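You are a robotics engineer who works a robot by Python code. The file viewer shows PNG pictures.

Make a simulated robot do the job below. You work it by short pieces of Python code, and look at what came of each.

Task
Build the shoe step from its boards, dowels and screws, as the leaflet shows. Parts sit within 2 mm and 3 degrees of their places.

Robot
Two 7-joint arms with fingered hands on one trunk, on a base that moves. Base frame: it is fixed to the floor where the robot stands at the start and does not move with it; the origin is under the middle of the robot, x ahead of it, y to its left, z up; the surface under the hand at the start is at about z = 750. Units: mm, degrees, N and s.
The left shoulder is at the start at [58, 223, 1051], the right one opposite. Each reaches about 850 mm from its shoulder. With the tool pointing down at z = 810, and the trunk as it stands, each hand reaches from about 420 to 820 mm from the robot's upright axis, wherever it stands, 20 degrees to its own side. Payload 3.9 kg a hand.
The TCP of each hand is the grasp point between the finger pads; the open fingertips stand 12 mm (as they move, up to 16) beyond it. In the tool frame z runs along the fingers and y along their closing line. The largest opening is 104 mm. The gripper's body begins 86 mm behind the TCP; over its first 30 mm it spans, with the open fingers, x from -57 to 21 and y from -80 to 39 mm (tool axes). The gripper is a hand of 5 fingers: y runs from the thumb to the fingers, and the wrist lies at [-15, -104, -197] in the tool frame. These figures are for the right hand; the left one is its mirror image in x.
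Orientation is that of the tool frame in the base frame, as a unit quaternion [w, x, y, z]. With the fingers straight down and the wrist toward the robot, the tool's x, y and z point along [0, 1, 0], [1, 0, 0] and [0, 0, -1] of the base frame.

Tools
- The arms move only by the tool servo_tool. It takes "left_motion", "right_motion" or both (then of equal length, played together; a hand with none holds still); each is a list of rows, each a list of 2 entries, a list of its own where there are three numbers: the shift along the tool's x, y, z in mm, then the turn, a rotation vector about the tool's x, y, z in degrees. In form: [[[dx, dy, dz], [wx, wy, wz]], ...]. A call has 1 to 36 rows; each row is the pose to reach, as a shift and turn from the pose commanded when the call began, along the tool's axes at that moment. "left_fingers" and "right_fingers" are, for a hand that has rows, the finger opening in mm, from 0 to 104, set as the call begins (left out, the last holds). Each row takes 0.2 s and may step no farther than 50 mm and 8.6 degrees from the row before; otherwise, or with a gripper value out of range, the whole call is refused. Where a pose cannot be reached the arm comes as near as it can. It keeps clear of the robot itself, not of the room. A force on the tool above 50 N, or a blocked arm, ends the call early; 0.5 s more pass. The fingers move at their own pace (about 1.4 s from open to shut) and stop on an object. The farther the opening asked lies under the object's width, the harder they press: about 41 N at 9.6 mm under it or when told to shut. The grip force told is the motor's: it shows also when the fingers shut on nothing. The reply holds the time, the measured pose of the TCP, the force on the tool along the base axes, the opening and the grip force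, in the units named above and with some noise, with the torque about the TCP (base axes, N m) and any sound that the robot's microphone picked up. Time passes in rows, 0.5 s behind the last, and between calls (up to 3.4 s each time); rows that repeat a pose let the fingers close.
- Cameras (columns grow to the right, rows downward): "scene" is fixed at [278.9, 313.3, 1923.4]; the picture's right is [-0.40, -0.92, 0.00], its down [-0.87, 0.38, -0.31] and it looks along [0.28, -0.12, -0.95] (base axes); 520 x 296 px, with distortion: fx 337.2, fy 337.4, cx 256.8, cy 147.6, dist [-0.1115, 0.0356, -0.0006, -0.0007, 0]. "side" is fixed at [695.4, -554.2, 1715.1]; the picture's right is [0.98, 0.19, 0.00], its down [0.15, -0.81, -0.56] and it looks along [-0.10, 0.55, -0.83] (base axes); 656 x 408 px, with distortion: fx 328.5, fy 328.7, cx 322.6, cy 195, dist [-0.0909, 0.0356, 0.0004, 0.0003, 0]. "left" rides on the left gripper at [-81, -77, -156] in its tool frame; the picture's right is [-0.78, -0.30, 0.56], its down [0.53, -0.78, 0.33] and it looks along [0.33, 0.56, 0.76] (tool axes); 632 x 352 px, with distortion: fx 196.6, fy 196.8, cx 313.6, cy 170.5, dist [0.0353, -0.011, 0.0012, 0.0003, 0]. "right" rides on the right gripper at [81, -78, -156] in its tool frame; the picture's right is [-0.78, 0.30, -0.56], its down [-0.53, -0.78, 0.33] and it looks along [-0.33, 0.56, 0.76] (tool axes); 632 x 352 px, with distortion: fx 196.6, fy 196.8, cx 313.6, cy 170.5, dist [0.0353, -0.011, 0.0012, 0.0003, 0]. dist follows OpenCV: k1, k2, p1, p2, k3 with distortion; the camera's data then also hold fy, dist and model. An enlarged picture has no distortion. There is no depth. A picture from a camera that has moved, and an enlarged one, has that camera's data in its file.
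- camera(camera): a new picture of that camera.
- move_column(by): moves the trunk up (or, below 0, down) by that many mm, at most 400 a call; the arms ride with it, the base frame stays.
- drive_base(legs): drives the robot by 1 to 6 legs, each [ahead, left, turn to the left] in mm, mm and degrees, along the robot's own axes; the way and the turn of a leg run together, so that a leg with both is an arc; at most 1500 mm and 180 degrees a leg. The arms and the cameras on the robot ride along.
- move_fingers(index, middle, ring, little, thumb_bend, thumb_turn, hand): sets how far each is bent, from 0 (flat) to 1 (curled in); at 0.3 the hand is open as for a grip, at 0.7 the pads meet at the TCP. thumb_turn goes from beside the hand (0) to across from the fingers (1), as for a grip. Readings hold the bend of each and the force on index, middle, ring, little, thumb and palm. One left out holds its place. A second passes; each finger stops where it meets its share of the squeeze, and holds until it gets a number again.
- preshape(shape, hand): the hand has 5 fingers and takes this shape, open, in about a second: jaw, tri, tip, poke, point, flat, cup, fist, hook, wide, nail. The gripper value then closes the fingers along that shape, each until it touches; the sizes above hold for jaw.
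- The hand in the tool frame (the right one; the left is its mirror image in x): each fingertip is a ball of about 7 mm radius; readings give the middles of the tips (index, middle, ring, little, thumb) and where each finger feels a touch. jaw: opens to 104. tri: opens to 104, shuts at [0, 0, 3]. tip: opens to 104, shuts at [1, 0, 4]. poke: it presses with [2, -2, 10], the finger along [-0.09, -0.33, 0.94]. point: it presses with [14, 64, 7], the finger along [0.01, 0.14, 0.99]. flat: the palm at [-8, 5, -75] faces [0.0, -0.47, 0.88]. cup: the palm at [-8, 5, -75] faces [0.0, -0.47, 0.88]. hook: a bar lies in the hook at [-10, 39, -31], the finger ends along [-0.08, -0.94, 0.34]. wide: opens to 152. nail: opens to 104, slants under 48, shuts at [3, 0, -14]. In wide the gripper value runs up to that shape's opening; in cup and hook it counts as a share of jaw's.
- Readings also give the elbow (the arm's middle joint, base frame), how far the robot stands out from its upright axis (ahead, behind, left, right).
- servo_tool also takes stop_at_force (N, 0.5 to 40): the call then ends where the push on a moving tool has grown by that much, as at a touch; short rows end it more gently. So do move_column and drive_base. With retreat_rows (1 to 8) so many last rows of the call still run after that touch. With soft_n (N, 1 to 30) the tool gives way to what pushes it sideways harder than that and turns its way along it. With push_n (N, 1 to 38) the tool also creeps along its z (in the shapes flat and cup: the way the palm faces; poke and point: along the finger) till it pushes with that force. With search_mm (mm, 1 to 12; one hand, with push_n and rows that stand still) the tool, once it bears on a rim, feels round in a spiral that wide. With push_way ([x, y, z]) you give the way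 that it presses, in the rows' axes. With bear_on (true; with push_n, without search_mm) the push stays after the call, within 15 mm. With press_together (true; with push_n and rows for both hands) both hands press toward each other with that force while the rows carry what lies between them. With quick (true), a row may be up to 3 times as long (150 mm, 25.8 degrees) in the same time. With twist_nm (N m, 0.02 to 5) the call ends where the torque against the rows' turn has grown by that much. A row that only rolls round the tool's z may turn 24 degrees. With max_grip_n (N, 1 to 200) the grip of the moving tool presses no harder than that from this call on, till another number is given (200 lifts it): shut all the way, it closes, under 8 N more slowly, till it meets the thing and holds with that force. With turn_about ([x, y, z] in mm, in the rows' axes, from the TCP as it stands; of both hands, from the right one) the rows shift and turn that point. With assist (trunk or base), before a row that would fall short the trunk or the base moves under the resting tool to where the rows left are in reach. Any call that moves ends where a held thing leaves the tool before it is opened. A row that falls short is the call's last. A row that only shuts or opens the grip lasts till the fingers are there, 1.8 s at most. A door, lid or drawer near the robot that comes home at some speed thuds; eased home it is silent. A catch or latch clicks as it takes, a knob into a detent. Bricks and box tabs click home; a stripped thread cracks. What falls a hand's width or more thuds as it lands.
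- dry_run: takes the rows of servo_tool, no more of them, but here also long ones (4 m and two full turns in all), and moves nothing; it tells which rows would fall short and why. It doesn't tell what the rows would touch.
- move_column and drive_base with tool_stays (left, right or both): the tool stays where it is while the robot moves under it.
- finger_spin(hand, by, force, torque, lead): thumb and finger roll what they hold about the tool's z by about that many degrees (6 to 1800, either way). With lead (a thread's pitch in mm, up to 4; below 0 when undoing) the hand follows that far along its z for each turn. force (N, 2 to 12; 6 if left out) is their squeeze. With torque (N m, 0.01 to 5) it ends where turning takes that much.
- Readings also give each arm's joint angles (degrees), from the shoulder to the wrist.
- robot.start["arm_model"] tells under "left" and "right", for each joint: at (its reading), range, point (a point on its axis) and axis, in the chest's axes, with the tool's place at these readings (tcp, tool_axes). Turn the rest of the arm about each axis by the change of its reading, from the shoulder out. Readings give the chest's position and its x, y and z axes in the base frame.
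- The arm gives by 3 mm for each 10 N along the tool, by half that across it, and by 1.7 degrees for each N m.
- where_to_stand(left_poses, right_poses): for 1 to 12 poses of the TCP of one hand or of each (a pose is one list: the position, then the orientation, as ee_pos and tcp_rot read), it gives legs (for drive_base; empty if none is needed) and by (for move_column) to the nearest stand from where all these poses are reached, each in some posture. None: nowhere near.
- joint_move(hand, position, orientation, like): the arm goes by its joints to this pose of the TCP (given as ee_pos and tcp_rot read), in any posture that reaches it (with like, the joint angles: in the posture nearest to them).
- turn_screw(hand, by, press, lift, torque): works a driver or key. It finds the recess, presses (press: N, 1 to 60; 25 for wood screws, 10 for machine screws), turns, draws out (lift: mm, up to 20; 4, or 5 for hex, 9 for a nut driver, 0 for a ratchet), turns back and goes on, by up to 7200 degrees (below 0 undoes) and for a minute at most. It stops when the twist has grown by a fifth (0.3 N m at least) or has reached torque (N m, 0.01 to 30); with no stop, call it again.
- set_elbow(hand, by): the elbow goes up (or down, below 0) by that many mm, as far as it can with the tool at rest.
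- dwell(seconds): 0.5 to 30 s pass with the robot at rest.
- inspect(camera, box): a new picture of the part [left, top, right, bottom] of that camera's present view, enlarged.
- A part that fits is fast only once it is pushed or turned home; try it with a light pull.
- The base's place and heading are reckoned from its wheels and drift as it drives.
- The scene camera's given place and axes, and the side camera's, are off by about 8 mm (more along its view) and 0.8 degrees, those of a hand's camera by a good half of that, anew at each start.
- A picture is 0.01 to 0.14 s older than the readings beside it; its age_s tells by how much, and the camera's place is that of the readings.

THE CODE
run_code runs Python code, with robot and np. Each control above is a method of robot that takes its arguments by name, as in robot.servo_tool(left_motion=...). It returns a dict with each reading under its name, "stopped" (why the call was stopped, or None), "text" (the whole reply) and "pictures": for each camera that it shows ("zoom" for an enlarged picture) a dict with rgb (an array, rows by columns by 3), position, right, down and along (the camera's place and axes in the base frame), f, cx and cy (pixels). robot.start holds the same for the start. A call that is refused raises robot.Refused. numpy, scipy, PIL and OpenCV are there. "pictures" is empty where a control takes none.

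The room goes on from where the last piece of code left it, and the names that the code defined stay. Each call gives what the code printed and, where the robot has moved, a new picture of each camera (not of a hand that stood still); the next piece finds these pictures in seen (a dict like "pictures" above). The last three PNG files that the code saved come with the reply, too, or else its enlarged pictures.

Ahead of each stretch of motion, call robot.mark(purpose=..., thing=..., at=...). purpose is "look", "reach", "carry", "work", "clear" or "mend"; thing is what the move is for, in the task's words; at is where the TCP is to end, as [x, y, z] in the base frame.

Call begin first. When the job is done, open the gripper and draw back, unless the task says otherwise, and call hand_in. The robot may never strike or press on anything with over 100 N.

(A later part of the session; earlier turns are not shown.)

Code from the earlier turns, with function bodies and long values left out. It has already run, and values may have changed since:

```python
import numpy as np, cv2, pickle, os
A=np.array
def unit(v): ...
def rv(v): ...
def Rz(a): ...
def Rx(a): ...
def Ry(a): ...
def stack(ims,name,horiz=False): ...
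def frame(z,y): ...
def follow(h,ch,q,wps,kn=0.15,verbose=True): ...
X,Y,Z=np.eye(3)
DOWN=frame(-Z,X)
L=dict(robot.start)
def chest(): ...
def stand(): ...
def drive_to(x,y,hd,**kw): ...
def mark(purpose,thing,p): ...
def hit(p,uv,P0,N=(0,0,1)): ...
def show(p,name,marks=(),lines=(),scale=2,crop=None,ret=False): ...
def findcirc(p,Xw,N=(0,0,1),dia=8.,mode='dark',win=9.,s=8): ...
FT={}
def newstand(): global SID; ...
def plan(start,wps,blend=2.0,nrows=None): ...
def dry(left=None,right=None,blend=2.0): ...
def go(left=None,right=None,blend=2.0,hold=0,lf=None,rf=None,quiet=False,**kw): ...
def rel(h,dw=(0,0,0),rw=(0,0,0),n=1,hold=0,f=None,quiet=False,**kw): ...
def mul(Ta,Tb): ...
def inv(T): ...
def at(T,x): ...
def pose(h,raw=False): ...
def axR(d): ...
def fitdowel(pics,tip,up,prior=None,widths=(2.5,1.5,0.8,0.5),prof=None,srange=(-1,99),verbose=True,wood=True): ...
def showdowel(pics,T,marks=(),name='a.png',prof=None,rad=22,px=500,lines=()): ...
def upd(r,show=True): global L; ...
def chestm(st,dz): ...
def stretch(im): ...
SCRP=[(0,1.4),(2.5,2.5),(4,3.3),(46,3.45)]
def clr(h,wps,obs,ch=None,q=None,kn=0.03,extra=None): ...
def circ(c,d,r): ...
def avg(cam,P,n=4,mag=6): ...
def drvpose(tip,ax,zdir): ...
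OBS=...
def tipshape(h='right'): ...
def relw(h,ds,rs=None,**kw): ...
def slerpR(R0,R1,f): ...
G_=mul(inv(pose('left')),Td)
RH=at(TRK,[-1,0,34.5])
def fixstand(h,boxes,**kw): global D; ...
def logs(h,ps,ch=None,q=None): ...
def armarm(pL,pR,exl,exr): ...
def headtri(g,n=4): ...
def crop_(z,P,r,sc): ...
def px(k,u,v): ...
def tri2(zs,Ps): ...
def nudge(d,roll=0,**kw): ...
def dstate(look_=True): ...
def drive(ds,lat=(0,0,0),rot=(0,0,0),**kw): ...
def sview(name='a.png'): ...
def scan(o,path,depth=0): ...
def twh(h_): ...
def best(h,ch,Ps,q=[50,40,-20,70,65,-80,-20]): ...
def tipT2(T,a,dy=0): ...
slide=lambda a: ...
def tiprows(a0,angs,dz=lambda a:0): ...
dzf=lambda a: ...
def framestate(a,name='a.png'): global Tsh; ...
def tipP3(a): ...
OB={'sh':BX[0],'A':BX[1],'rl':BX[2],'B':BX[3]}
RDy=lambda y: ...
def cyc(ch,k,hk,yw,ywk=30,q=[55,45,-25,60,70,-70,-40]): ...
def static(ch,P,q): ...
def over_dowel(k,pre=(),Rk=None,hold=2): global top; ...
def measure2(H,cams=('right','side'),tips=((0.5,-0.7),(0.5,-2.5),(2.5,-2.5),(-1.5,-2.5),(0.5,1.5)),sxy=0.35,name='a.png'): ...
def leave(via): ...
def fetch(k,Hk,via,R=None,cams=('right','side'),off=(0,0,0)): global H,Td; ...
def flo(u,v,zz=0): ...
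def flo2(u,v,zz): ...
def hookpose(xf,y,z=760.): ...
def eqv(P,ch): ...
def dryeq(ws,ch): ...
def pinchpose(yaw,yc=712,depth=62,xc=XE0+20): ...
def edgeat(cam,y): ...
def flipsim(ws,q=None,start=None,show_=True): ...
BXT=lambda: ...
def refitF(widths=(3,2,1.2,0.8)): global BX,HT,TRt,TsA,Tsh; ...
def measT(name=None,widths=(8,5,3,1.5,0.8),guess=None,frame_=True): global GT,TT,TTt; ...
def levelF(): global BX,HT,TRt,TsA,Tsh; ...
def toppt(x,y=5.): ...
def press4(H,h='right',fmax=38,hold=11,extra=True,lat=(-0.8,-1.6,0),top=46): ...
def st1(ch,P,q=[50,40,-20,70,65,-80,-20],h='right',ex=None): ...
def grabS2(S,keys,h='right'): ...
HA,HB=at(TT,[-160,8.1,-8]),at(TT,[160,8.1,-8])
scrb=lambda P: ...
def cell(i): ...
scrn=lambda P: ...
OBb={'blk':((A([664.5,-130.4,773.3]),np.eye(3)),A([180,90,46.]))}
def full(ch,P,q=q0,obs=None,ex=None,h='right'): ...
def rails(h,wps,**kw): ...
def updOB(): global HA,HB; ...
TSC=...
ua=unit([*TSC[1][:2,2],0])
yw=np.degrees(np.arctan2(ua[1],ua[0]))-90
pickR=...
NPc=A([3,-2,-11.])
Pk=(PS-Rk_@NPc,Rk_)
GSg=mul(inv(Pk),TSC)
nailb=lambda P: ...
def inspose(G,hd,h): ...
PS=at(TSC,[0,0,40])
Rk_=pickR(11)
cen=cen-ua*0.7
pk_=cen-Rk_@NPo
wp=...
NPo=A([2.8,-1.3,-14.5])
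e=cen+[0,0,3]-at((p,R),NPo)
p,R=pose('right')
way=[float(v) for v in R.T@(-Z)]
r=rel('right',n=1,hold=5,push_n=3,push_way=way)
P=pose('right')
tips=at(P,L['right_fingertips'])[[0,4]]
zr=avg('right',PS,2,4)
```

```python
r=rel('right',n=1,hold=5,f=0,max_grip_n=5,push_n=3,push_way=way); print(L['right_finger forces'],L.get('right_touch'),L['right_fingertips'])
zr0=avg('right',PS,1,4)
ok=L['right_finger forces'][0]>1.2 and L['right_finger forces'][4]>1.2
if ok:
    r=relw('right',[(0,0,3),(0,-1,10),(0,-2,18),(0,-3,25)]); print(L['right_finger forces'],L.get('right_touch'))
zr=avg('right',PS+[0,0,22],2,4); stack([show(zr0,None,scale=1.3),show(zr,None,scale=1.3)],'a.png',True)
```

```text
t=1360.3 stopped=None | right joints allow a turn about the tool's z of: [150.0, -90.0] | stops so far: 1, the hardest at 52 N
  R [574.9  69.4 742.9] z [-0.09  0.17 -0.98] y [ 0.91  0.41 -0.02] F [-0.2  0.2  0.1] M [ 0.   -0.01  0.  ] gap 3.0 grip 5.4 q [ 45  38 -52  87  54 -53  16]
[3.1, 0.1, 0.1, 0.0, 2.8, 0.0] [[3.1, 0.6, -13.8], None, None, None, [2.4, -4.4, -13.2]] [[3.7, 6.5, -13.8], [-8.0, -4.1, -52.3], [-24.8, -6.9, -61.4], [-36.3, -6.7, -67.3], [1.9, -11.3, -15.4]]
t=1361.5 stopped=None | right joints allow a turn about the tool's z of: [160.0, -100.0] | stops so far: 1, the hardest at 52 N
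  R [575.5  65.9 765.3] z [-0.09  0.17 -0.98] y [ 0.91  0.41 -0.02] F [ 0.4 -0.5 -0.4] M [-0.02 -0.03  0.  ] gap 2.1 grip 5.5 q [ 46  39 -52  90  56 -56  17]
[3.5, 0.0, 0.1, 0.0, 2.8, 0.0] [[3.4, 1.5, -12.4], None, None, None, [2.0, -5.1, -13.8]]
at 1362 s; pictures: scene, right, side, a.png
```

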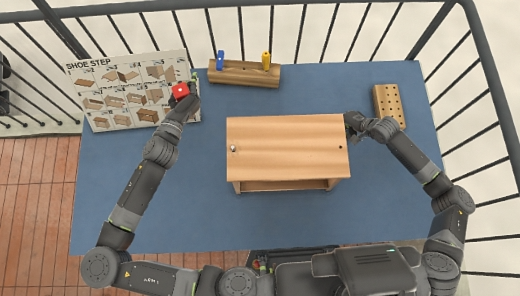

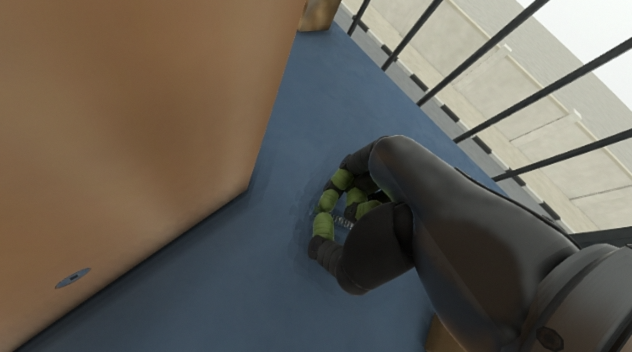

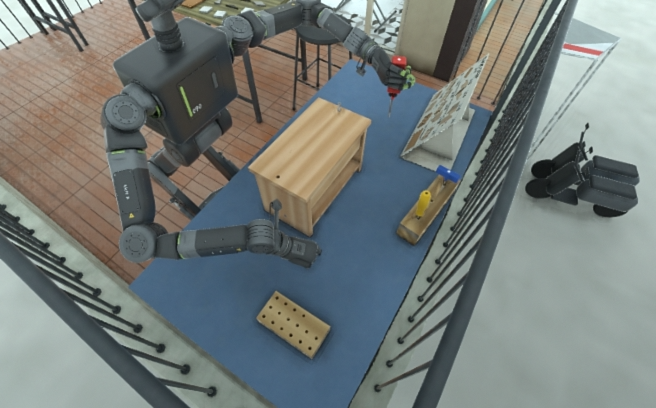

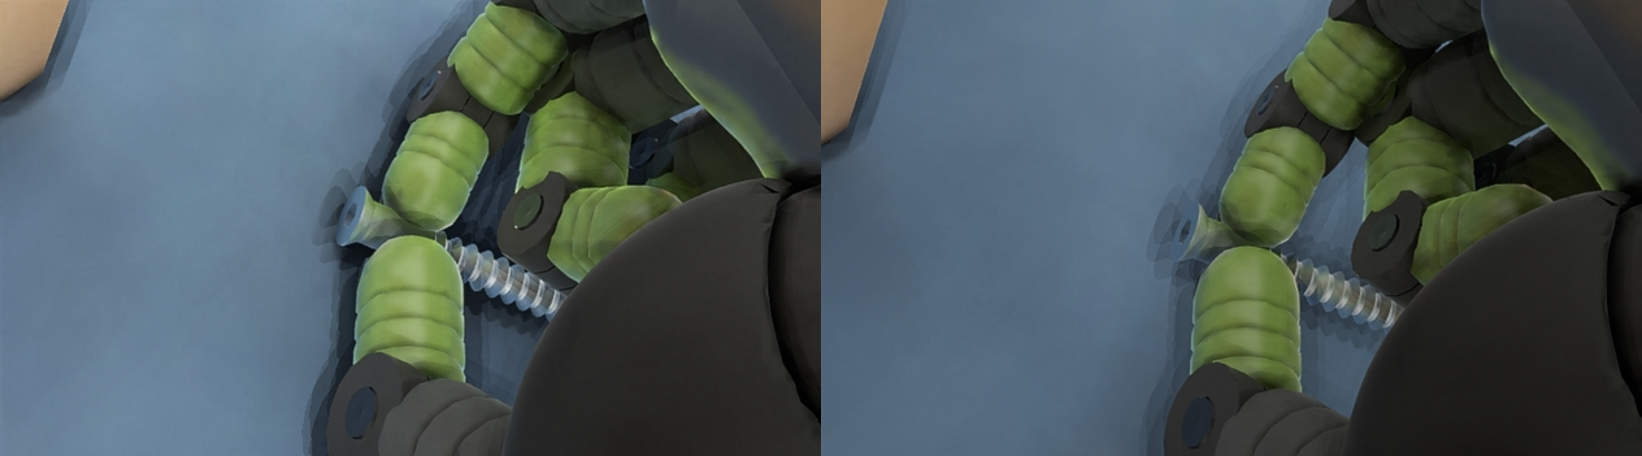

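```python
P=pose('right'); G0=mul(inv(Pk),TSC); pc_=at(P,[3,-2.0,-11.0]); print('as picked',G0[1][:,2].round(3))
def handfit(G,cams=('right',),name='a.png',sr=(-1,34),pcl=(3,-2.0,-11.0),widths=(2.5,1.5,1.0,0.6),lines=()):
    P=pose('right'); pc_=at(P,pcl); Tg=mul(P,G); zs=[avg(c,at(Tg,[0,0,28]),2,5 if c=='right' else 6) for c in cams]
    T=fitdowel(zs,Tg[0],Tg[1][:,2],prof=SCRP,srange=sr,wood=False,widths=widths,prior=lambda t:(at(t,[0,0,40])-pc_)/0.5)
    hl=[circ(at(T,[0,0,50]),T[1][:,2],5)]; showdowel(zs,T,prof=SCRP,rad=50,px=640,name=name,lines=hl+list(lines)); G=mul(inv(P),T); print('  in tool',G[0].round(1),G[1][:,2].round(3)); return T,G
u0=G0[1][:,2]
T_,GS=handfit((A([3,-2,-11.])-40*u0,axR(u0)),sr=(14,34))
```

```text
as picked [ 0.98 -0.05  0.17]
dowel tip [593.96  33.45 768.63] up [-0.55  0.81  0.2 ] sd [0.56 0.91 1.92 1.26 2.98] [('right', 46, 21)]
  in tool [-35.8   3.6 -10.5] [ 0.98 -0.18 -0.01]
at 1362 s; pictures: a.png
```

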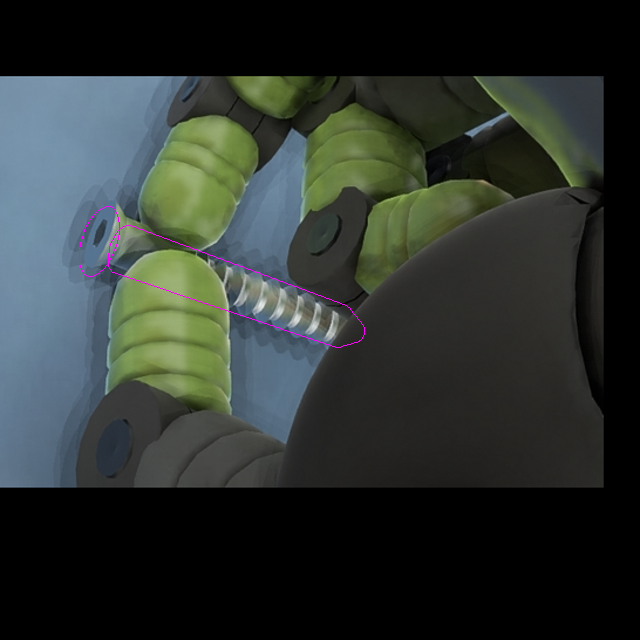

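```python
u1=unit([0.995,-0.08,0.05]); GS=(A([3,-2,-11.])-40*u1,axR(u1))
p,R=pose('right'); Ph=inspose(GS,86,22); print(Ph[0],Ph[1].round(2))
scrh=lambda P:[(at(mul(P,GS),[0,0,s_]),4) for s_ in (3,15,48)]+nailb(P)
wp=[(p+[0,-14,45],R,18),(A([545,25,900.]),slerpR(R,Ph[1],0.35),26,5.5),(A([490,50,1010.]),slerpR(R,Ph[1],0.75),26,5.5),(Ph[0]+[6,-42,8],Ph[1],24,5.5),(Ph[0]+[0,-6,0],Ph[1],12)]
clr('right',wp,{**OB,**OBb},extra=scrh); rails('right',wp); r=dry(right=wp,blend=3); print([q.round().astype(int).tolist() for q in logs('right',plan(pose('right'),wp,3))[::4]])
```

```text
[ 449.99  146.41 1049.54] [[ 0.08  0.99  0.07]
 [-0.06 -0.07  1.  ]
 [ 1.   -0.08  0.05]]
  err 0.0 marg 11 {'sh': 61, 'A': 299, 'rl': 40, 'B': 14, 'top': 10, 'blk': 85} rail 28 end [ 15  50 -21 133  60 -22  91]
   rail [121, 117, 112, 104, 94, 85, 76, 68, 60, 54, 49, 44, 40, 36, 33, 31, 30, 30, 27, 31, 45, 75, 85, 88]
   marg [54, 53, 51, 50, 49, 47, 47, 46, 45, 43, 41, 38, 36, 33, 30, 27, 23, 20, 16, 14, 12, 12, 11, 11]
rows 25 every row is in reach
right fingertips at the last pose, as now bent (base frame): [[467.0, -56.0, 1053.0], [440.0, -91.0, 1040.0], [435.0, -95.0, 1023.0], [431.0, -98.0, 1011.0], [452.0, -51.0, 1053.0]]
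[[47, 39, -52, 90, 56, -56, 17], [48, 44, -48, 95, 64, -59, 18], [42, 52, -37, 99, 84, -54, 20], [32, 58, -27, 107, 99, -45, 29], [19, 62, -17, 119, 105, -31, 43], [17, 60, -22, 131, 73, -14, 85], [15, 50, -21, 133, 60, -22, 91]]
at 1362 s; pictures: scene, side
```

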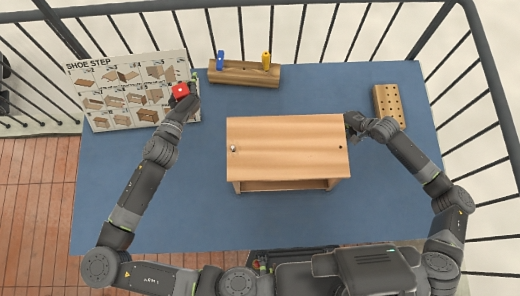

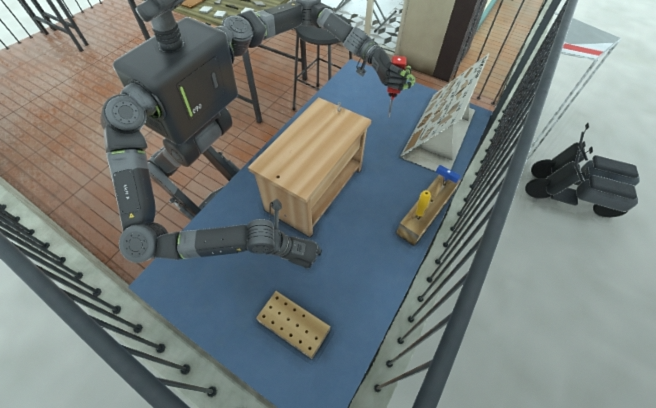

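```python
qL=L['left_joint angles']; RHo=FT['RH']; print(RHo, G_)
RG=Rz(-5)@Rx(4.5)@frame(X,-Y)
for st in ((84,390,0),(84,420,0),(70,410,0),(84,400,8)):
    ch=chestm(st,70); print(st)
    p,R=pose('right'); p1=p+[0,-25,60]
    w,log=follow('right',ch,L['right_joint angles'],[(p1,R)]*6,0.03,verbose=False); q1=log[-1]; print('  ',full(ch,(p1,R),q1,{k:OB[k] for k in ('top','B')}))
    wp=[(p1,R),(A([545,25,920.]),slerpR(R,Ph[1],0.35)),(A([490,50,1015.]),slerpR(R,Ph[1],0.75)),(Ph[0]+[6,-42,8],Ph[1]),(Ph[0],Ph[1]),(Ph[0]-[0,0,10],Ph[1])]
    clr('right',wp,{k:OB[k] for k in ('top','B')},ch=ch,q=q1)
    for nm,H_ in (('A',HA),('B',HB)):
        print('    L',nm,[(psi,)+st1(ch,drvpose(H_+[0,0,20],-Z,Rz(psi)@X),q=qL,h='left')[:2] for psi in (-15,-30,-45,-60)])
    for psi in (-5,-15,-25):
        print('    rack',psi,full(ch,drvpose(RHo-[0,0,64],-Z,Rz(psi)@X),qL,{'top':OB['top'],**{k:OBS[k] for k in ('leaf','key','yel','rack')}},h='left'))
```

```text
[835.2 399.7 818.5] (array([  1.69,  -1.63, -52.26]), array([[-0.02, -0.12, -0.99],
       [ 0.08, -0.99,  0.11],
       [-1.  , -0.08,  0.03]]))
(84, 390, 0)
   ('e0 m49 rail188 tab91', {'top': 27, 'B': 42}, [41, 67, -40, 95, 86, -55, -5])
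  err 0.1 marg 3 {'top': -1, 'B': 19} rail 172 end [ 139  114 -144  128  159  -27    6]
    L A [(-15, 9, 3), (-30, 0, 8), (-45, 0, 16), (-60, 0, 26)]
    L B [(-15, 0, 13), (-30, 0, 18), (-45, 0, 23), (-60, 0, 23)]
    rack -5 ('e0 m30 rail78 tab69', {'top': 51, 'leaf': 42, 'key': 33, 'yel': -10, 'rack': 48}, [79, 7, -92, 33, 29, 17, -41])
    rack -15 ('e1 m5 rail80 tab69', {'top': 33, 'leaf': 14, 'key': 22, 'yel': -8, 'rack': 35}, [80, -4, -106, 7, 24, 41, -24])
    rack -25 ('e25 m11 rail105 tab82', {'top': 55, 'leaf': 11, 'key': 26, 'yel': -12, 'rack': 45}, [87, 0, -136, 20, 54, 47, -29])
(84, 420, 0)
   ('e0 m53 rail215 tab91', {'top': 27, 'B': 42}, [40, 69, -38, 91, 91, -56, -12])
  err 0.1 marg 3 {'top': -1, 'B': 19} rail 179 end [ 140  117 -142  123  155  -35   11]
    L A [(-15, 6, 3), (-30, 0, 8), (-45, 0, 16), (-60, 0, 26)]
    L B [(-15, 0, 8), (-30, 0, 14), (-45, 0, 18), (-60, 0, 18)]
    rack -5 ('e0 m24 rail78 tab69', {'top': 51, 'leaf': 42, 'key': 33, 'yel': -10, 'rack': 48}, [78, 1, -91, 28, 26, 17, -40])
    rack -15 ('e5 m10 rail84 tab72', {'top': 45, 'leaf': 18, 'key': 26, 'yel': -9, 'rack': 40}, [81, -5, -116, 12, 37, 37, -27])
    rack -25 ('e31 m7 rail109 tab85', {'top': 60, 'leaf': 16, 'key': 29, 'yel': -11, 'rack': 49}, [88, -3, -140, 20, 60, 45, -30])
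(70, 410, 0)
   ('e0 m54 rail212 tab91', {'top': 27, 'B': 42}, [43, 66, -39, 90, 88, -57, -11])
  err 0.5 marg 3 {'top': -1, 'B': 19} rail 178 end [-19  51  30 123 128 -43  33]
    L A [(-15, 0, 4), (-30, 0, 11), (-45, 0, 19), (-60, 0, 29)]
    L B [(-15, 0, 10), (-30, 0, 16), (-45, 0, 20), (-60, 0, 19)]
    rack -5 ('e0 m5 rail78 tab69', {'top': 20, 'leaf': 42, 'key': 33, 'yel': -10, 'rack': 48}, [79, -8, -97, 7, 23, 28, -29])
    rack -15 ('e23 m3 rail96 tab81', {'top': 29, 'leaf': 33, 'key': 35, 'yel': -18, 'rack': 53}, [82, -8, -144, 6, 63, 40, -24])
    rack -25 ('e44 m6 rail119 tab91', {'top': 54, 'leaf': 29, 'key': 40, 'yel': -8, 'rack': 62}, [88, -3, -141, 20, 61, 45, -29])
(84, 400, 8)
   ('e0 m44 rail197 tab91', {'top': 27, 'B': 42}, [26, 85, -36, 100, 99, -41, -9])
  err 0.0 marg 3 {'top': -1, 'B': 19} rail 179 end [ 129  129 -129  129  150  -35   14]
    L A [(-15, 0, 7), (-30, 0, 14), (-45, 0, 23), (-60, 0, 33)]
    L B [(-15, 0, 5), (-30, 0, 10), (-45, 0, 15), (-60, 0, 12)]
    rack -5 ('e26 m10 rail96 tab85', {'top': 24, 'leaf': 64, 'key': 55, 'yel': -21, 'rack': 70}, [87, -13, -137, 20, 75, 27, -43])
    rack -15 ('e45 m8 rail112 tab94', {'top': 36, 'leaf': 55, 'key': 53, 'yel': -15, 'rack': 74}, [88, -12, -139, 20, 66, 36, -33])
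    rack -25 ('e61 m7 rail132 tab101', {'top': 48, 'leaf': 46, 'key': 53, 'yel': 1, 'rack': 78}, [89, -11, -140, 20, 60, 44, -28])
at 1362 s; pictures: none, as the robot has not moved
```

```python
print(RH if 'RH' in globals() else None)
for st in ((30,360,0),(10,360,0),(30,340,-6)):
    ch=chestm(st,70); print(st)
    p,R=pose('right'); p1=p+[0,-25,60]
    for seed in (L['right_joint angles'],[30,40,-20,80,85,-60,-10]):
        w,log=follow('right',ch,seed,[(p1,R)]*6,0.03,verbose=False); q1=log[-1]; print('  ',full(ch,(p1,R),q1,{k:OB[k] for k in ('top','B')}))
        wp=[(p1,R),(A([545,25,920.]),slerpR(R,Ph[1],0.35)),(A([490,50,1015.]),slerpR(R,Ph[1],0.75)),(Ph[0]+[6,-42,8],Ph[1]),(Ph[0],Ph[1]),(Ph[0]-[0,0,10],Ph[1])]
        clr('right',wp,{k:OB[k] for k in ('top','B')},ch=ch,q=q1)
    for nm,H_ in (('A',HA),('B',HB)):
        print('    L',nm,[(psi,)+st1(ch,drvpose(H_+[0,0,20],-Z,Rz(psi)@X),q=qL,h='left')[:2] for psi in (-15,-30,-45,-60)])
```

```text
[834.04 416.1  820.13]
(30, 360, 0)
   ('e0 m55 rail190 tab91', {'top': 27, 'B': 42}, [50, 57, -44, 86, 81, -60, -5])
  err 0.0 marg 20 {'top': -1, 'B': 19} rail 143 end [ -6  60  10 123 127 -28  35]
   ('e0 m49 rail206 tab91', {'top': 27, 'B': 42}, [44, 51, -31, 86, 74, -66, -6])
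  err 0.0 marg 20 {'top': -1, 'B': 19} rail 170 end [ -2  48  14 123 111 -40  47]
    L A [(-15, 0, 11), (-30, 0, 19), (-45, 0, 28), (-60, 0, 29)]
    L B [(-15, 0, 19), (-30, 0, 25), (-45, 0, 30), (-60, 0, 24)]
(10, 360, 0)
   ('e0 m54 rail201 tab91', {'top': 27, 'B': 42}, [53, 53, -45, 81, 80, -61, -7])
  err 0.0 marg 24 {'top': -1, 'B': 19} rail 150 end [  1  59   4 119 124 -29  37]
   ('e0 m48 rail217 tab91', {'top': 27, 'B': 42}, [47, 49, -32, 81, 74, -67, -9])
  err 0.0 marg 24 {'top': -1, 'B': 19} rail 178 end [  3  47  10 119 110 -41  47]
    L A [(-15, 0, 15), (-30, 0, 23), (-45, 0, 33), (-60, 0, 30)]
    L B [(-15, 0, 20), (-30, 0, 25), (-45, 0, 29), (-60, 0, 23)]
(30, 340, -6)
   ('e0 m53 rail189 tab91', {'top': 27, 'B': 42}, [57, 46, -49, 82, 76, -62, -4])
  err 0.0 marg 22 {'top': -1, 'B': 19} rail 141 end [ 14  57 -12 121 116 -27  44]
   ('e0 m47 rail204 tab91', {'top': 27, 'B': 42}, [52, 42, -38, 82, 71, -68, -6])
  err 0.0 marg 22 {'top': -1, 'B': 19} rail 166 end [ 12  46  -3 121 104 -38  51]
    L A [(-15, 0, 7), (-30, 0, 15), (-45, 0, 24), (-60, 0, 22)]
    L B [(-15, 0, 28), (-30, 0, 34), (-45, 0, 39), (-60, 0, 36)]
at 1362 s; pictures: none, as the robot has not moved
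```

```python
mark('carry','screw',Ph[0]-[0,0,36])
p,R=pose('right'); r=go(right=[(p+[0,-25,60],R,16)],blend=2,quiet=True)
if not r['stopped']:
    r=drive_to(15,355,0,tool_stays='right'); newstand(); print(L['right_finger forces'])
    fixstand('right',BXT()); print(stand())
    T_,GS2=handfit(GS,sr=(14,34))
```

```text
t=1366.7 stopped=None | stops so far: 1, the hardest at 52 N
  L [ 606.2  735.3 1093.6] z [ 0.95  0.32 -0.03] y [ 0.31 -0.94 -0.12] F [ 0.6 -0.4 -2.3] M [ 0.09 -0.14  0.01] gap 0.3 grip 80.9 q [ 63  79 -58 110  38 -14 -47]
  R [574.   39.6 826.4] z [-0.09  0.17 -0.98] y [ 0.91  0.41 -0.01] F [-0.1  0.2 -0.1] M [-0.    0.01  0.  ] gap 0.4 grip 3.3 q [ 49  52 -42  80  78 -61  -8]
stand [ 16.56 357.55   0.08]
[3.1, 0.0, 0.0, 0.0, 2.3, 0.0]
asm [489.42  62.59 987.7 ] sd [0.76 0.85 2.37 0.12 0.11 0.04] [('right', 0, 0), ('right', 21, 21), ('right', 0, 0), ('right', 18, 18), ('right', 49, 49), ('right', 0, 0), ('right', 32, 32), ('right', 0, 0), ('right', 0, 0)]
  dv [ 2.15  0.28  1.17  0.13 -0.04 -0.26]
  offset [ 2.17 -1.25 -0.11]
asm [493.62  59.95 987.56] sd [0.41 0.43 0.75 0.1  0.08 0.03] [('right', 0, 0), ('right', 21, 21), ('right', 0, 0), ('right', 18, 18), ('right', 49, 49), ('right', 0, 0), ('right', 32, 32), ('right', 0, 0), ('right', 0, 0)]
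  dv [-0.    0.28 -0.01  0.09 -0.05 -0.29]
  left over [ 0.03  0.02 -0.03]
[ 18.73 356.3    0.08]
dowel tip [595.75   7.64 826.87] up [-0.58  0.77  0.27] sd [0.54 1.17 2.32 2.1  3.19] [('right', 45, 21)]
  in tool [-35.3   5.   -7.4] [ 0.97 -0.21 -0.08]
at 1367 s; pictures: scene, right, left, side, a.png
```

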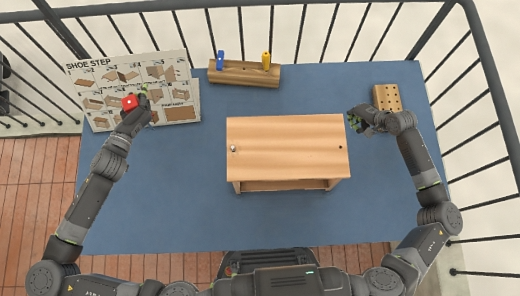

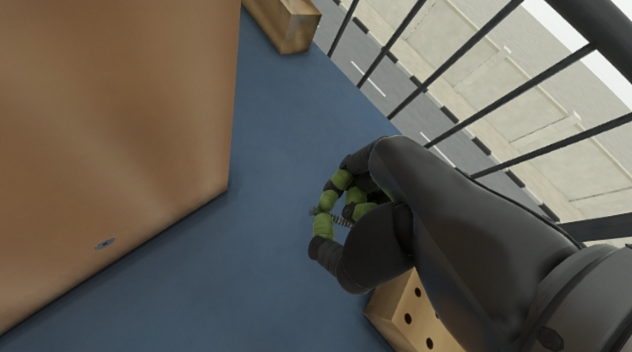

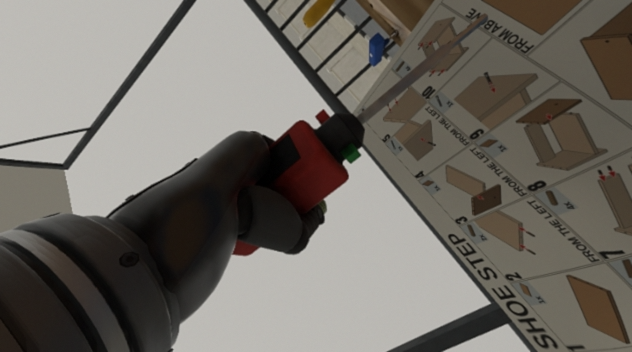

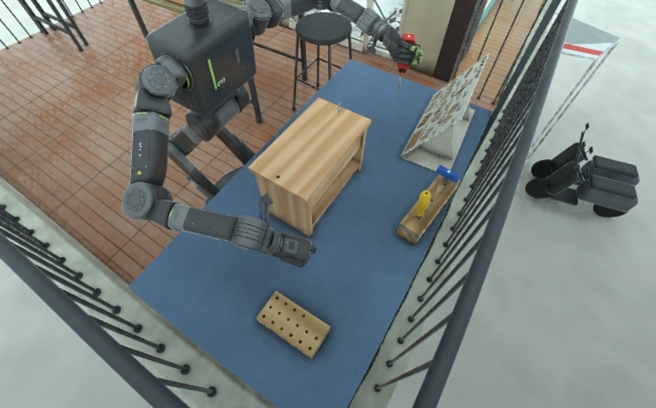

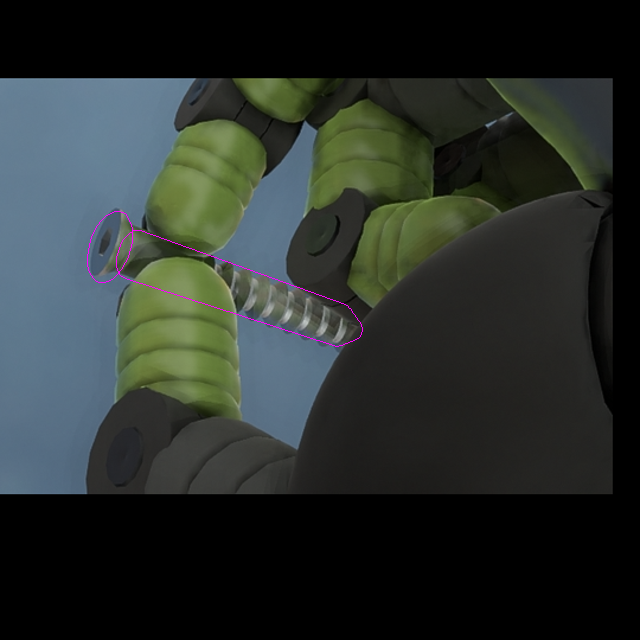

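```python
u1=unit([0.985,-0.14,0.02]); GS=(A([3,-2,-11.])-40*u1,axR(u1))
p,R=pose('right'); Ph=inspose(GS,86,24); print(Ph[0],Ph[1].round(2))
wp=[(A([545,28,915.]),slerpR(R,Ph[1],0.33),26,5.5),(A([490,55,1015.]),slerpR(R,Ph[1],0.75),26,5.5),(Ph[0]+[6,-42,8],Ph[1],24,5.5),(Ph[0]+[0,-5,0],Ph[1],12)]
clr('right',wp,{**OB,**OBb},extra=scrh); rails('right',wp); r=dry(right=wp,blend=3); print([q.round().astype(int).tolist() for q in logs('right',plan(pose('right'),wp,3))[::3]])
if 'every row' in r['text']:
    r=go(right=wp,blend=3,hold=1)
    Tg=mul(pose('right'),GS); zs=[avg(c,at(Tg,[0,0,15]),2,6) for c in ('side','scene')]+[avg('right',at(Tg,[0,0,15]),2,4)]
    showdowel(zs,Tg,prof=SCRP,rad=55,px=600,lines=[circ(HB,Z,5.4)])
```

```text
[ 449.78  146.34 1051.1 ] [[ 0.14  0.99  0.07]
 [-0.03 -0.07  1.  ]
 [ 0.99 -0.14  0.02]]
  err 0.0 marg 24 {'sh': 89, 'A': 298, 'rl': 74, 'B': 32, 'top': 12, 'blk': 91} rail 148 end [ -1  63   4 120 122 -28  42]
   rail [199, 194, 189, 183, 179, 174, 169, 165, 160, 156, 153, 150, 148, 148, 149, 152, 155, 157, 158, 159, 161]
   marg [54, 53, 53, 52, 51, 51, 51, 53, 50, 46, 42, 38, 36, 34, 33, 32, 29, 27, 25, 24, 24]
rows 22 every row is in reach
right fingertips at the last pose, as now bent (base frame): [[469.0, -52.0, 1055.0], [441.0, -84.0, 1043.0], [435.0, -89.0, 1027.0], [429.0, -92.0, 1015.0], [453.0, -47.0, 1055.0]]
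[[49, 52, -41, 80, 80, -61, -8], [47, 55, -36, 80, 91, -63, -6], [43, 60, -29, 82, 104, -64, 0], [33, 64, -20, 88, 116, -60, 9], [19, 67, -8, 97, 127, -52, 18], [2, 65, 6, 109, 130, -41, 30], [-2, 62, 7, 118, 125, -32, 40], [-1, 61, 5, 120, 120, -30, 44]]
t=1371.5 stopped=None | right joints allow a turn about the tool's z of: [160.0, -200.0] | stops so far: 1, the hardest at 52 N
  R [ 450.2  141.7 1052. ] z [0.08 1.   0.03] y [ 0.99 -0.07 -0.14] F [0.1 0.3 0. ] M [ 0.02  0.02 -0.02] gap 0.4 grip 2.7 q [ -2  70   0 121 135 -22  32]
at 1372 s; pictures: scene, right, side, a.png
```

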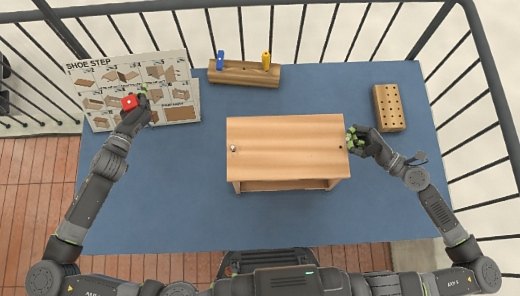

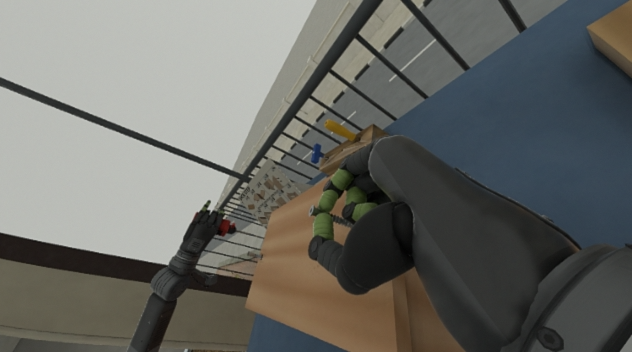

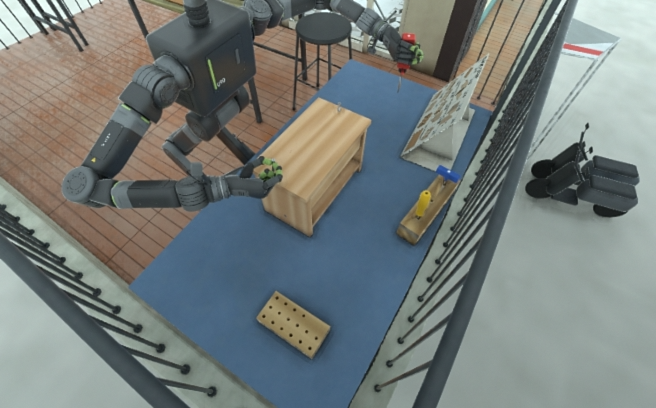

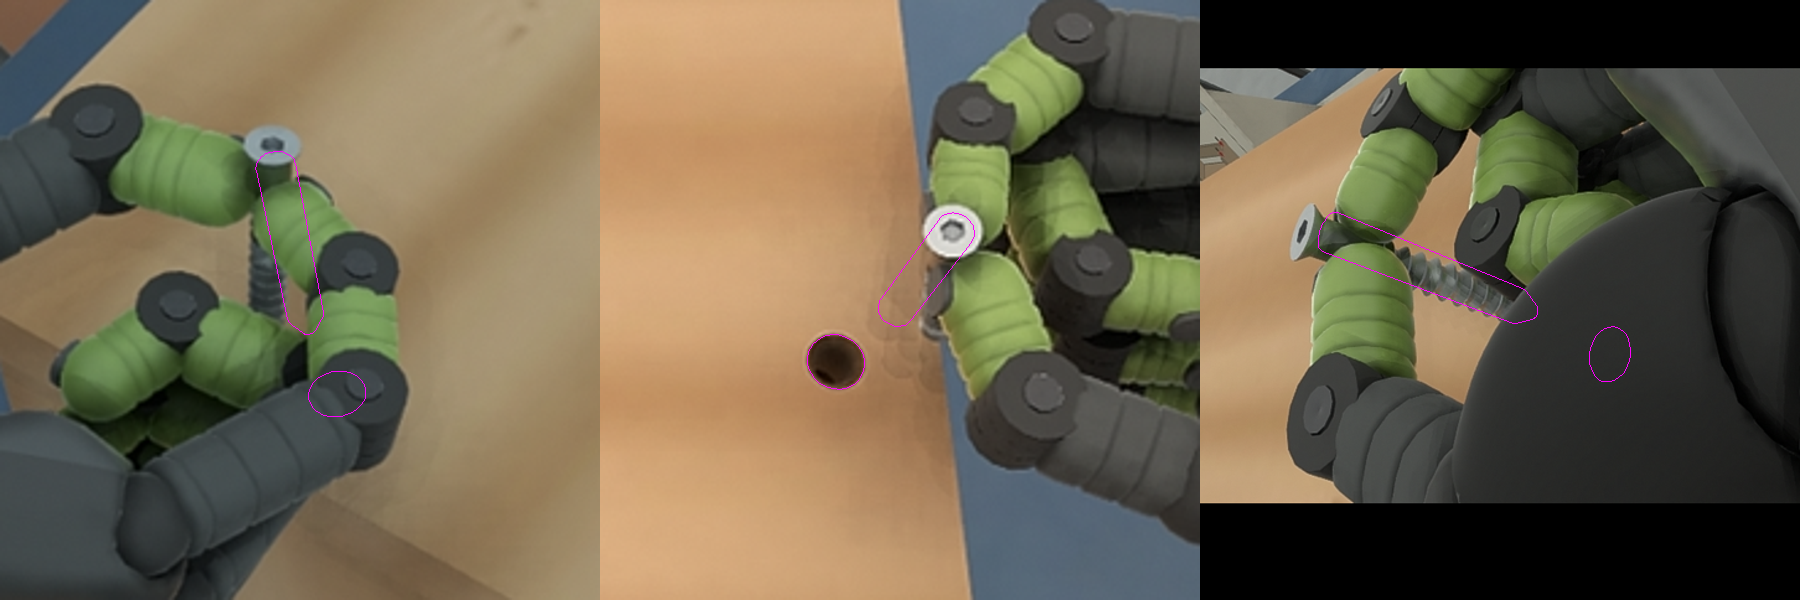

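```python
P=pose('right'); Hd,zs2=headtri(at(Tg,[0,0,50]),n=2)
u0w=P[1]@A([0.98,-0.05,0.17])
zs=[avg(c,Hd-u0w*28,3,6) for c in ('side','scene')]+[avg('right',Hd-u0w*28,2,5)]
Ts=fitdowel(zs,Hd-u0w*50,u0w,prof=SCRP,srange=(-1,33),wood=False,widths=(2,1.3,0.9,0.6),prior=lambda t:(at(t,[0,0,50])-Hd)/0.1)
GS=mul(inv(P),Ts); print('in tool',GS[0].round(1),GS[1][:,2].round(3),at(GS,[0,0,50]).round(1))
showdowel(zs,Ts,prof=SCRP,rad=50,px=600,lines=[circ(HB,Z,5.4)])
```

```text
head [ 446.59  132.11 1064.64] [(np.float64(10.09), 0.14), (np.float64(9.46), 0.27)] miss [0.02, 0.02]
dowel tip [ 444.09  122.63 1015.15] up [0.05 0.19 0.98] sd [0.06 0.1  0.21 0.18 0.15] [('side', 44, 31), ('scene', 34, 23), ('right', 70, 25)]
in tool [-36.6   0.6 -20.4] [ 0.97 -0.1   0.22] [11.9 -4.5 -9.5]
at 1372 s; pictures: a.png
```

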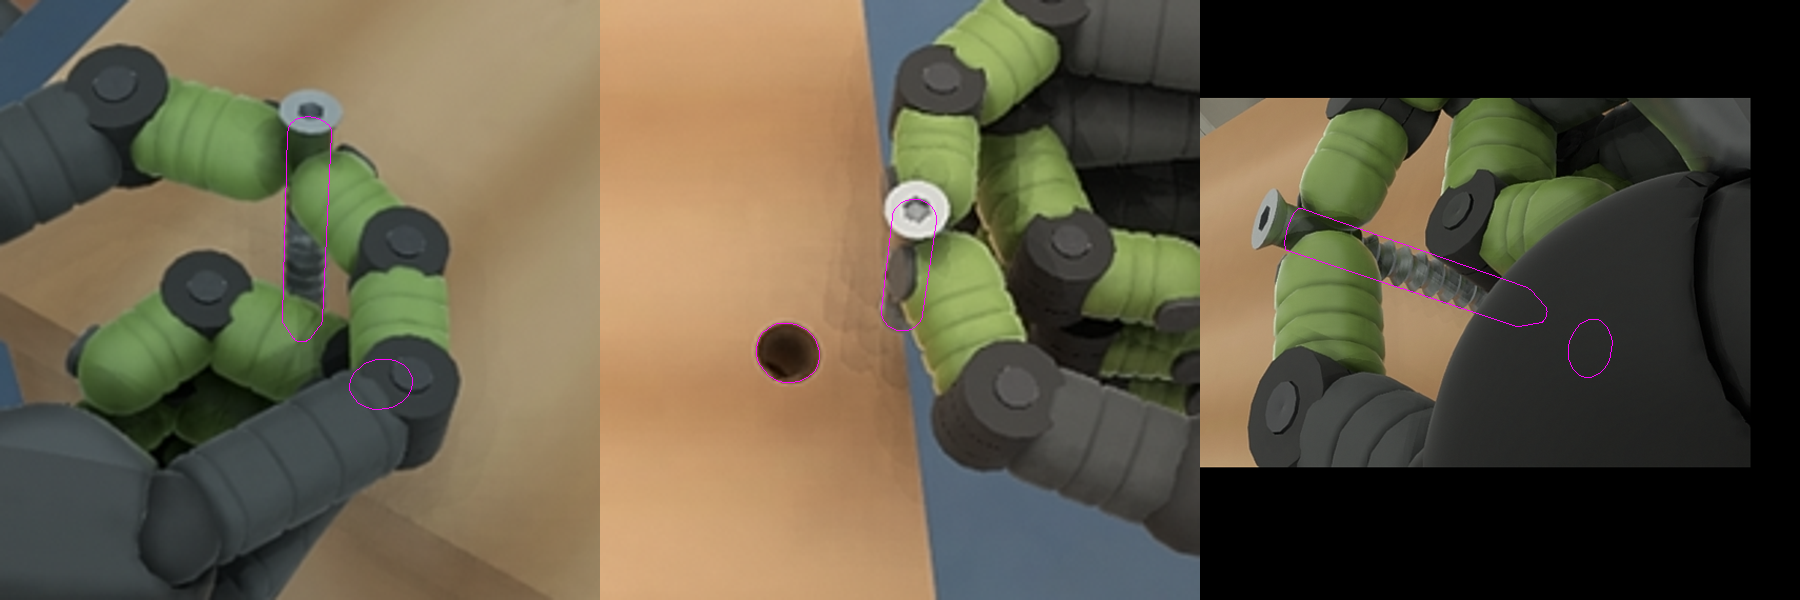

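```python
c0=at(P,[-18,8,-30]); zq=[avg(c,c0,4,6) for c in ('side','scene')]+[avg('right',c0,2,3)]
cr=[crop_(zq[0],c0,75,5),crop_(zq[1],c0,94,4)]
stack([stretch(c[0]) if False else c[0] for c in cr],'a.png',True)
show(zq[2],'b.png',scale=2)
print(L['right_fingertips'],L['right_bend'])
```

```text
[[4.8, 5.8, -12.4], [-7.9, -3.3, -54.3], [-25.0, -4.7, -60.9], [-37.1, -6.4, -66.7], [1.0, -10.4, -14.4]] [0.76, 0.98, 0.99, 1.0, 0.5, 1.0]
at 1372 s; pictures: a.png, b.png
```

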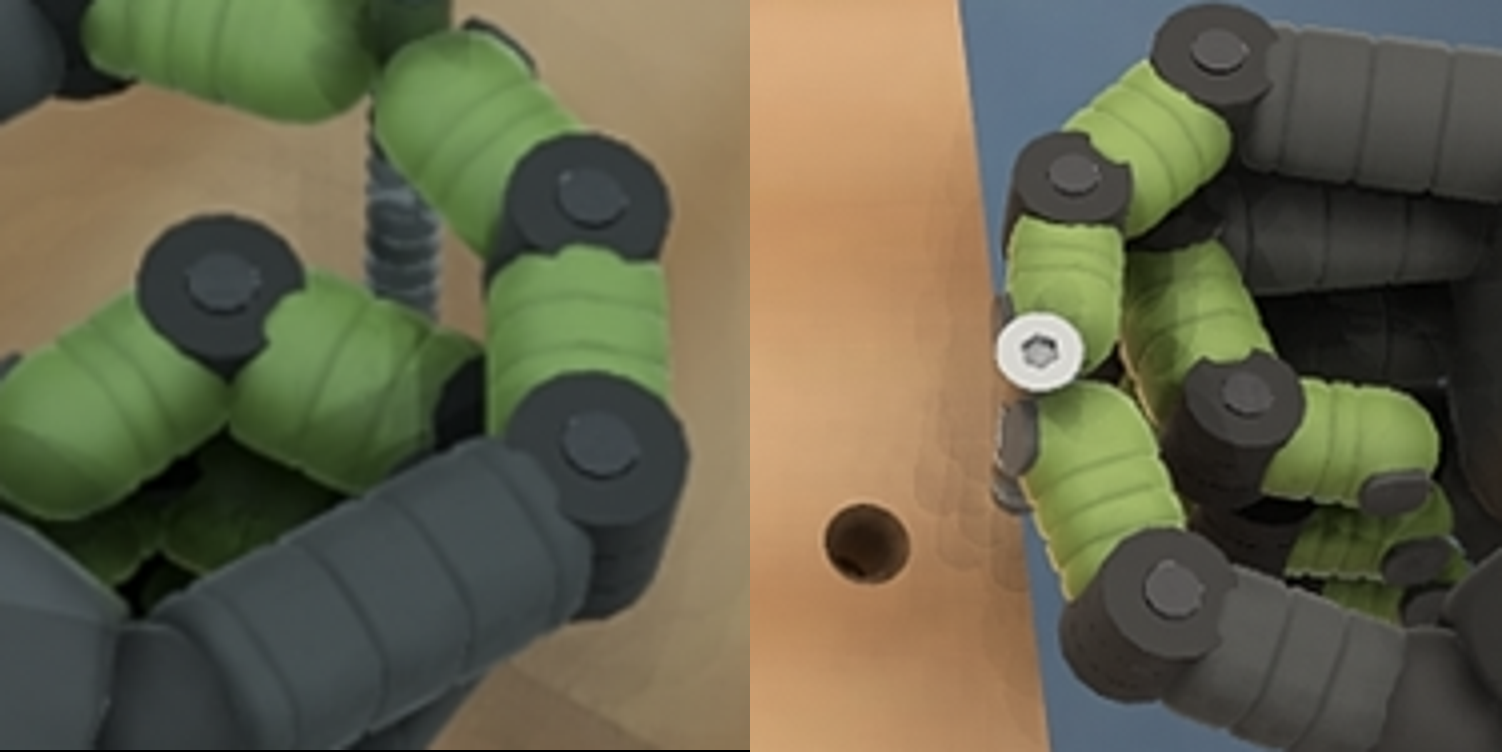

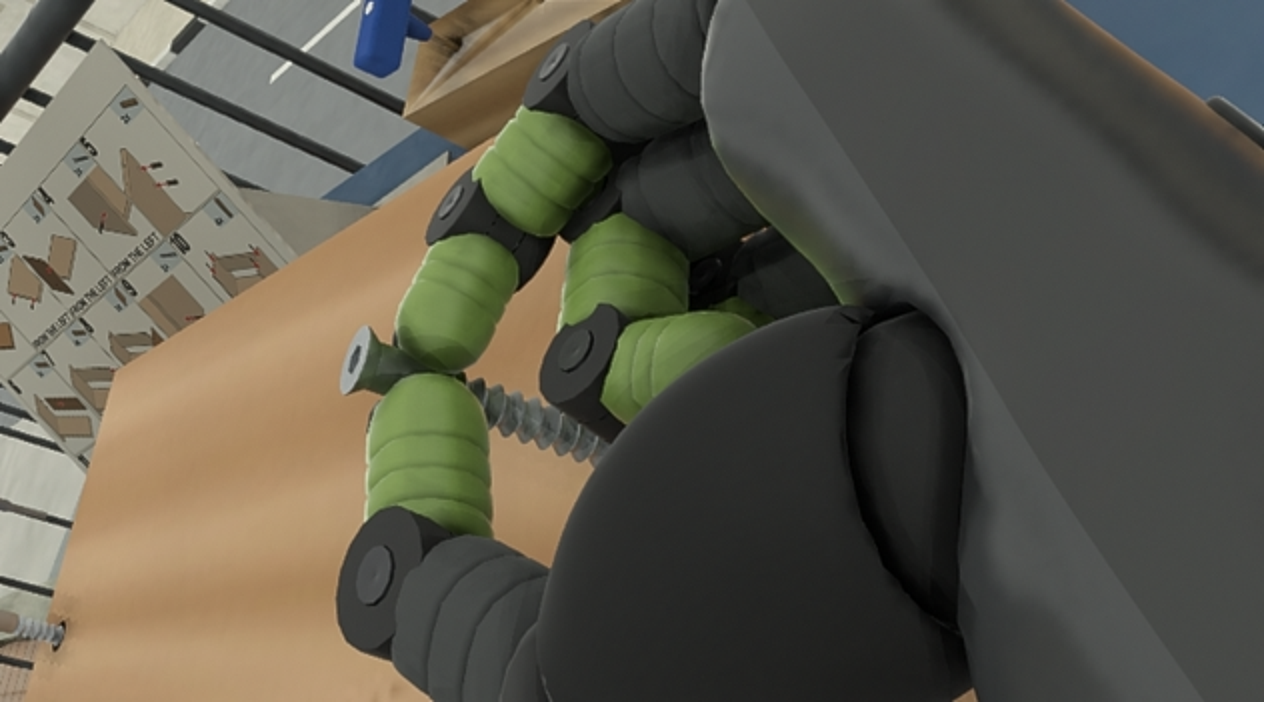

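```python
def tri_px(a,b):
    H_=tri2(zq[:2],[hit(zq[0],px(cr[0][1],*a),1040),hit(zq[1],px(cr[1][1],*b),1040)]); return at(inv(P),H_).round(1)
mD=tri_px((223,282),(497,397)); iD=tri_px((592,195),(323,174)); iP=tri_px((602,444),(470,49)); print('middle DIP',mD,'index DIP',iD,'index PIP',iP)
# the middle PIP, on the plane of that finger
for q_ in ((430,225),(445,215),(385,240)):
    print(at(inv(P),hit(zq[1],px(cr[1][1],*q_),at(P,[mD[0]-2,0,0]),P[1][:,0])).round(1))
# front outline of the middle finger's middle link
for q_ in ((372,330),(378,260),(400,420),(418,430)):
    print('front',at(inv(P),hit(zq[1],px(cr[1][1],*q_),at(P,[-10,0,0]),P[1][:,0])).round(1))
```

```text
tri [ 444.88  103.63 1049.15] miss [0.23, 0.23]
  tri [ 471.3   123.08 1057.86] miss [0.09, 0.09]
  tri [ 487.04  102.66 1056.34] miss [0.15, 0.15]
middle DIP [ -2.2  -2.  -38.4] index DIP [  9.4  21.4 -16.8] index PIP [ 10.8  38.7 -36. ]
[ -4.2  22.4 -33.7]
[ -4.2  23.8 -35.7]
[ -4.2  20.1 -28. ]
front [-10.   10.7 -27. ]
front [-10.   20.5 -28.7]
front [-10.   -1.6 -29.1]
front [-10.   -2.9 -31.2]
at 1372 s; pictures: none, as the robot has not moved
```

```python
def slant(G,hd,lean,tip):
    u=G[1][:,2]; c=unit(A([0.1,1,0.])-u*(u@A([0.1,1,0.]))); f=Rz(hd)@X; uw=Z*np.cos(np.radians(lean))+f*np.sin(np.radians(lean)); cw=np.cross(f,Z)
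    R=np.stack([uw,cw,np.cross(uw,cw)],1)@np.stack([u,c,np.cross(u,c)],1).T; return A(tip,float)-R@G[0],R
KN={'midP':[-18,22,-26],'midD':[-18,-2,-31],'ringP':[-35,22,-32.6],'ringP2':[-35,22,-42],'ringD':[-35,-3,-37.5],'litP':[-50,20,-42],'litD':[-50,0,-46],'thumbIP':[-9,-36,-14]}
for hd in (89,98):
  for lean in (35,42,48):
    f=Rz(hd)@X; Pq=slant(GS,hd,lean,HB-f*2-Z*3.5)
    print(hd,lean,{k:(at(Pq,v)-HB)[1:].round(0).tolist() for k,v in KN.items()})
    wp=[(Pq[0]+[0,0,10],Pq[1],10,5),(Pq[0],Pq[1]),(Pq[0]-f*26+Z*5,Pq[1])]
    lg=logs('right',plan(pose('right'),wp)); print('    ',[q.round().astype(int).tolist() for q in lg[::3]],lg[-1].round())
```

```text
89 35 {'midP': [-1.0, 14.0], 'midD': [-5.0, 18.0], 'ringP': [-14.0, 1.0], 'ringP2': [-23.0, 4.0], 'ringD': [-17.0, 5.0], 'litP': [-28.0, -9.0], 'litD': [-31.0, -6.0], 'thumbIP': [16.0, 23.0]}
     [[0, 65, 3, 121, 122, -27, 42], [9, 73, -7, 122, 111, -27, 50], [15, 76, -13, 122, 105, -31, 51]] [ 12.  77. -10. 121. 109. -31.  48.]
89 42 {'midP': [1.0, 13.0], 'midD': [-2.0, 18.0], 'ringP': [-13.0, 2.0], 'ringP2': [-22.0, 7.0], 'ringD': [-16.0, 7.0], 'litP': [-29.0, -6.0], 'litD': [-31.0, -2.0], 'thumbIP': [20.0, 21.0]}
     [[0, 65, 3, 121, 122, -27, 42], [7, 73, -6, 122, 112, -26, 50], [23, 75, -19, 124, 94, -33, 62], [21, 78, -17, 123, 99, -34, 56]] [ 21.  78. -17. 123.  99. -34.  56.]
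89 48 {'midP': [2.0, 13.0], 'midD': [0.0, 18.0], 'ringP': [-13.0, 3.0], 'ringP2': [-20.0, 9.0], 'ringD': [-15.0, 8.0], 'litP': [-29.0, -3.0], 'litD': [-31.0, 1.0], 'thumbIP': [22.0, 18.0]}
     [[0, 65, 3, 121, 122, -27, 42], [7, 74, -6, 123, 112, -26, 50], [24, 76, -19, 125, 93, -34, 64], [29, 75, -22, 125, 87, -42, 64]] [ 28.  77. -21. 124.  90. -41.  62.]
98 35 {'midP': [2.0, 14.0], 'midD': [-5.0, 18.0], 'ringP': [-10.0, 1.0], 'ringP2': [-19.0, 4.0], 'ringD': [-17.0, 5.0], 'litP': [-25.0, -9.0], 'litD': [-31.0, -6.0], 'thumbIP': [11.0, 23.0]}
     [[0, 64, 3, 120, 123, -28, 42], [9, 66, -4, 119, 117, -35, 42], [20, 67, -12, 117, 110, -44, 42]] [ 18.  67.  -9. 114. 113. -48.  37.]
98 42 {'midP': [4.0, 13.0], 'midD': [-2.0, 18.0], 'ringP': [-10.0, 2.0], 'ringP2': [-18.0, 7.0], 'ringD': [-16.0, 7.0], 'litP': [-26.0, -6.0], 'litD': [-31.0, -2.0], 'thumbIP': [14.0, 21.0]}
     [[0, 64, 3, 120, 123, -27, 42], [9, 68, -4, 120, 115, -34, 44], [23, 69, -15, 119, 105, -43, 47], [24, 70, -14, 116, 107, -48, 41]] [ 24.  70. -14. 116. 107. -48.  41.]
98 48 {'midP': [6.0, 13.0], 'midD': [0.0, 18.0], 'ringP': [-9.0, 3.0], 'ringP2': [-17.0, 9.0], 'ringD': [-15.0, 8.0], 'litP': [-26.0, -3.0], 'litD': [-31.0, 1.0], 'thumbIP': [17.0, 18.0]}
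     [[0, 64, 3, 121, 123, -27, 42], [9, 70, -5, 120, 115, -32, 45], [24, 71, -16, 120, 103, -41, 50], [30, 70, -20, 119, 99, -50, 47]] [ 29.  71. -19. 118. 101. -50.  45.]
at 1372 s; pictures: none, as the robot has not moved
```

```python
f=Rz(89)@X; Pq=slant(GS,89,42,HB-f*1.6+Z*5)
wp=[(Pq[0]+[0,0,6],Pq[1],10,5),(Pq[0],Pq[1],4)]
r=dry(right=wp)
if 'every row' in r['text']:
    r=go(right=wp,blend=1.5,hold=1)
def scrnow(G,name='a.png',sr=(-1,33),w=(2,1.3,0.9,0.6),cams=('side','scene','right')):
    P=pose('right'); Tg=mul(P,G); u=Tg[1][:,2]; g=at(Tg,[0,0,50])
    zh=[avg(c,g,3,6) for c in ('scene','side')]; fs=[findcirc(z,g,N=u,dia=10.1,mode='screw',win=10) for z in zh]
    Hd=None
    if all(f_ is not None for f_ in fs):
        print([(round(f_[2],2),round(f_[3],2)) for f_ in fs]); Hd=tri2(zh,[f_[1] for f_ in fs]); print('  head - predicted',(Hd-g).round(2))
    zs=[avg(c,at(Tg,[0,0,22]),2,6 if c!='right' else 4) for c in cams]
    showdowel(zs,Tg,prof=SCRP,rad=50,px=600,lines=[circ(HB,Z,5.4),circ(g,u,5)],name=name); return Tg,Hd,zs
Tg,Hd,zs=scrnow(GS); print(Tg[0]-HB)
```

```text
rows 10 every row is in reach
right fingertips at the last pose, as now bent (base frame): [[482.0, -24.0, 1026.0], [456.0, -57.0, 1037.0], [448.0, -70.0, 1026.0], [441.0, -79.0, 1019.0], [466.0, -19.0, 1027.0]]
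t=1373.8 stopped=None | right joints allow a turn about the tool's z of: [130.0, -10.0] | stops so far: 1, the hardest at 52 N
  R [ 451.3  170.  1016.5] z [ 0.02  0.87 -0.49] y [ 0.99 -0.07 -0.09] F [-0.9 -1.3  0.2] M [ 0.03 -0.02  0.02] gap 0.4 grip 3.3 q [ 34  77 -30 125  90 -34  66]
[(np.float64(10.05), 0.06), (np.float64(9.63), 0.51)]
  tri [ 448.47  168.25 1031.03] miss [0.23, 0.23]
  head - predicted [ 0.54  0.33 -0.87]
[-0.1  -1.1   4.74]
at 1374 s; pictures: scene, right, side, a.png
```

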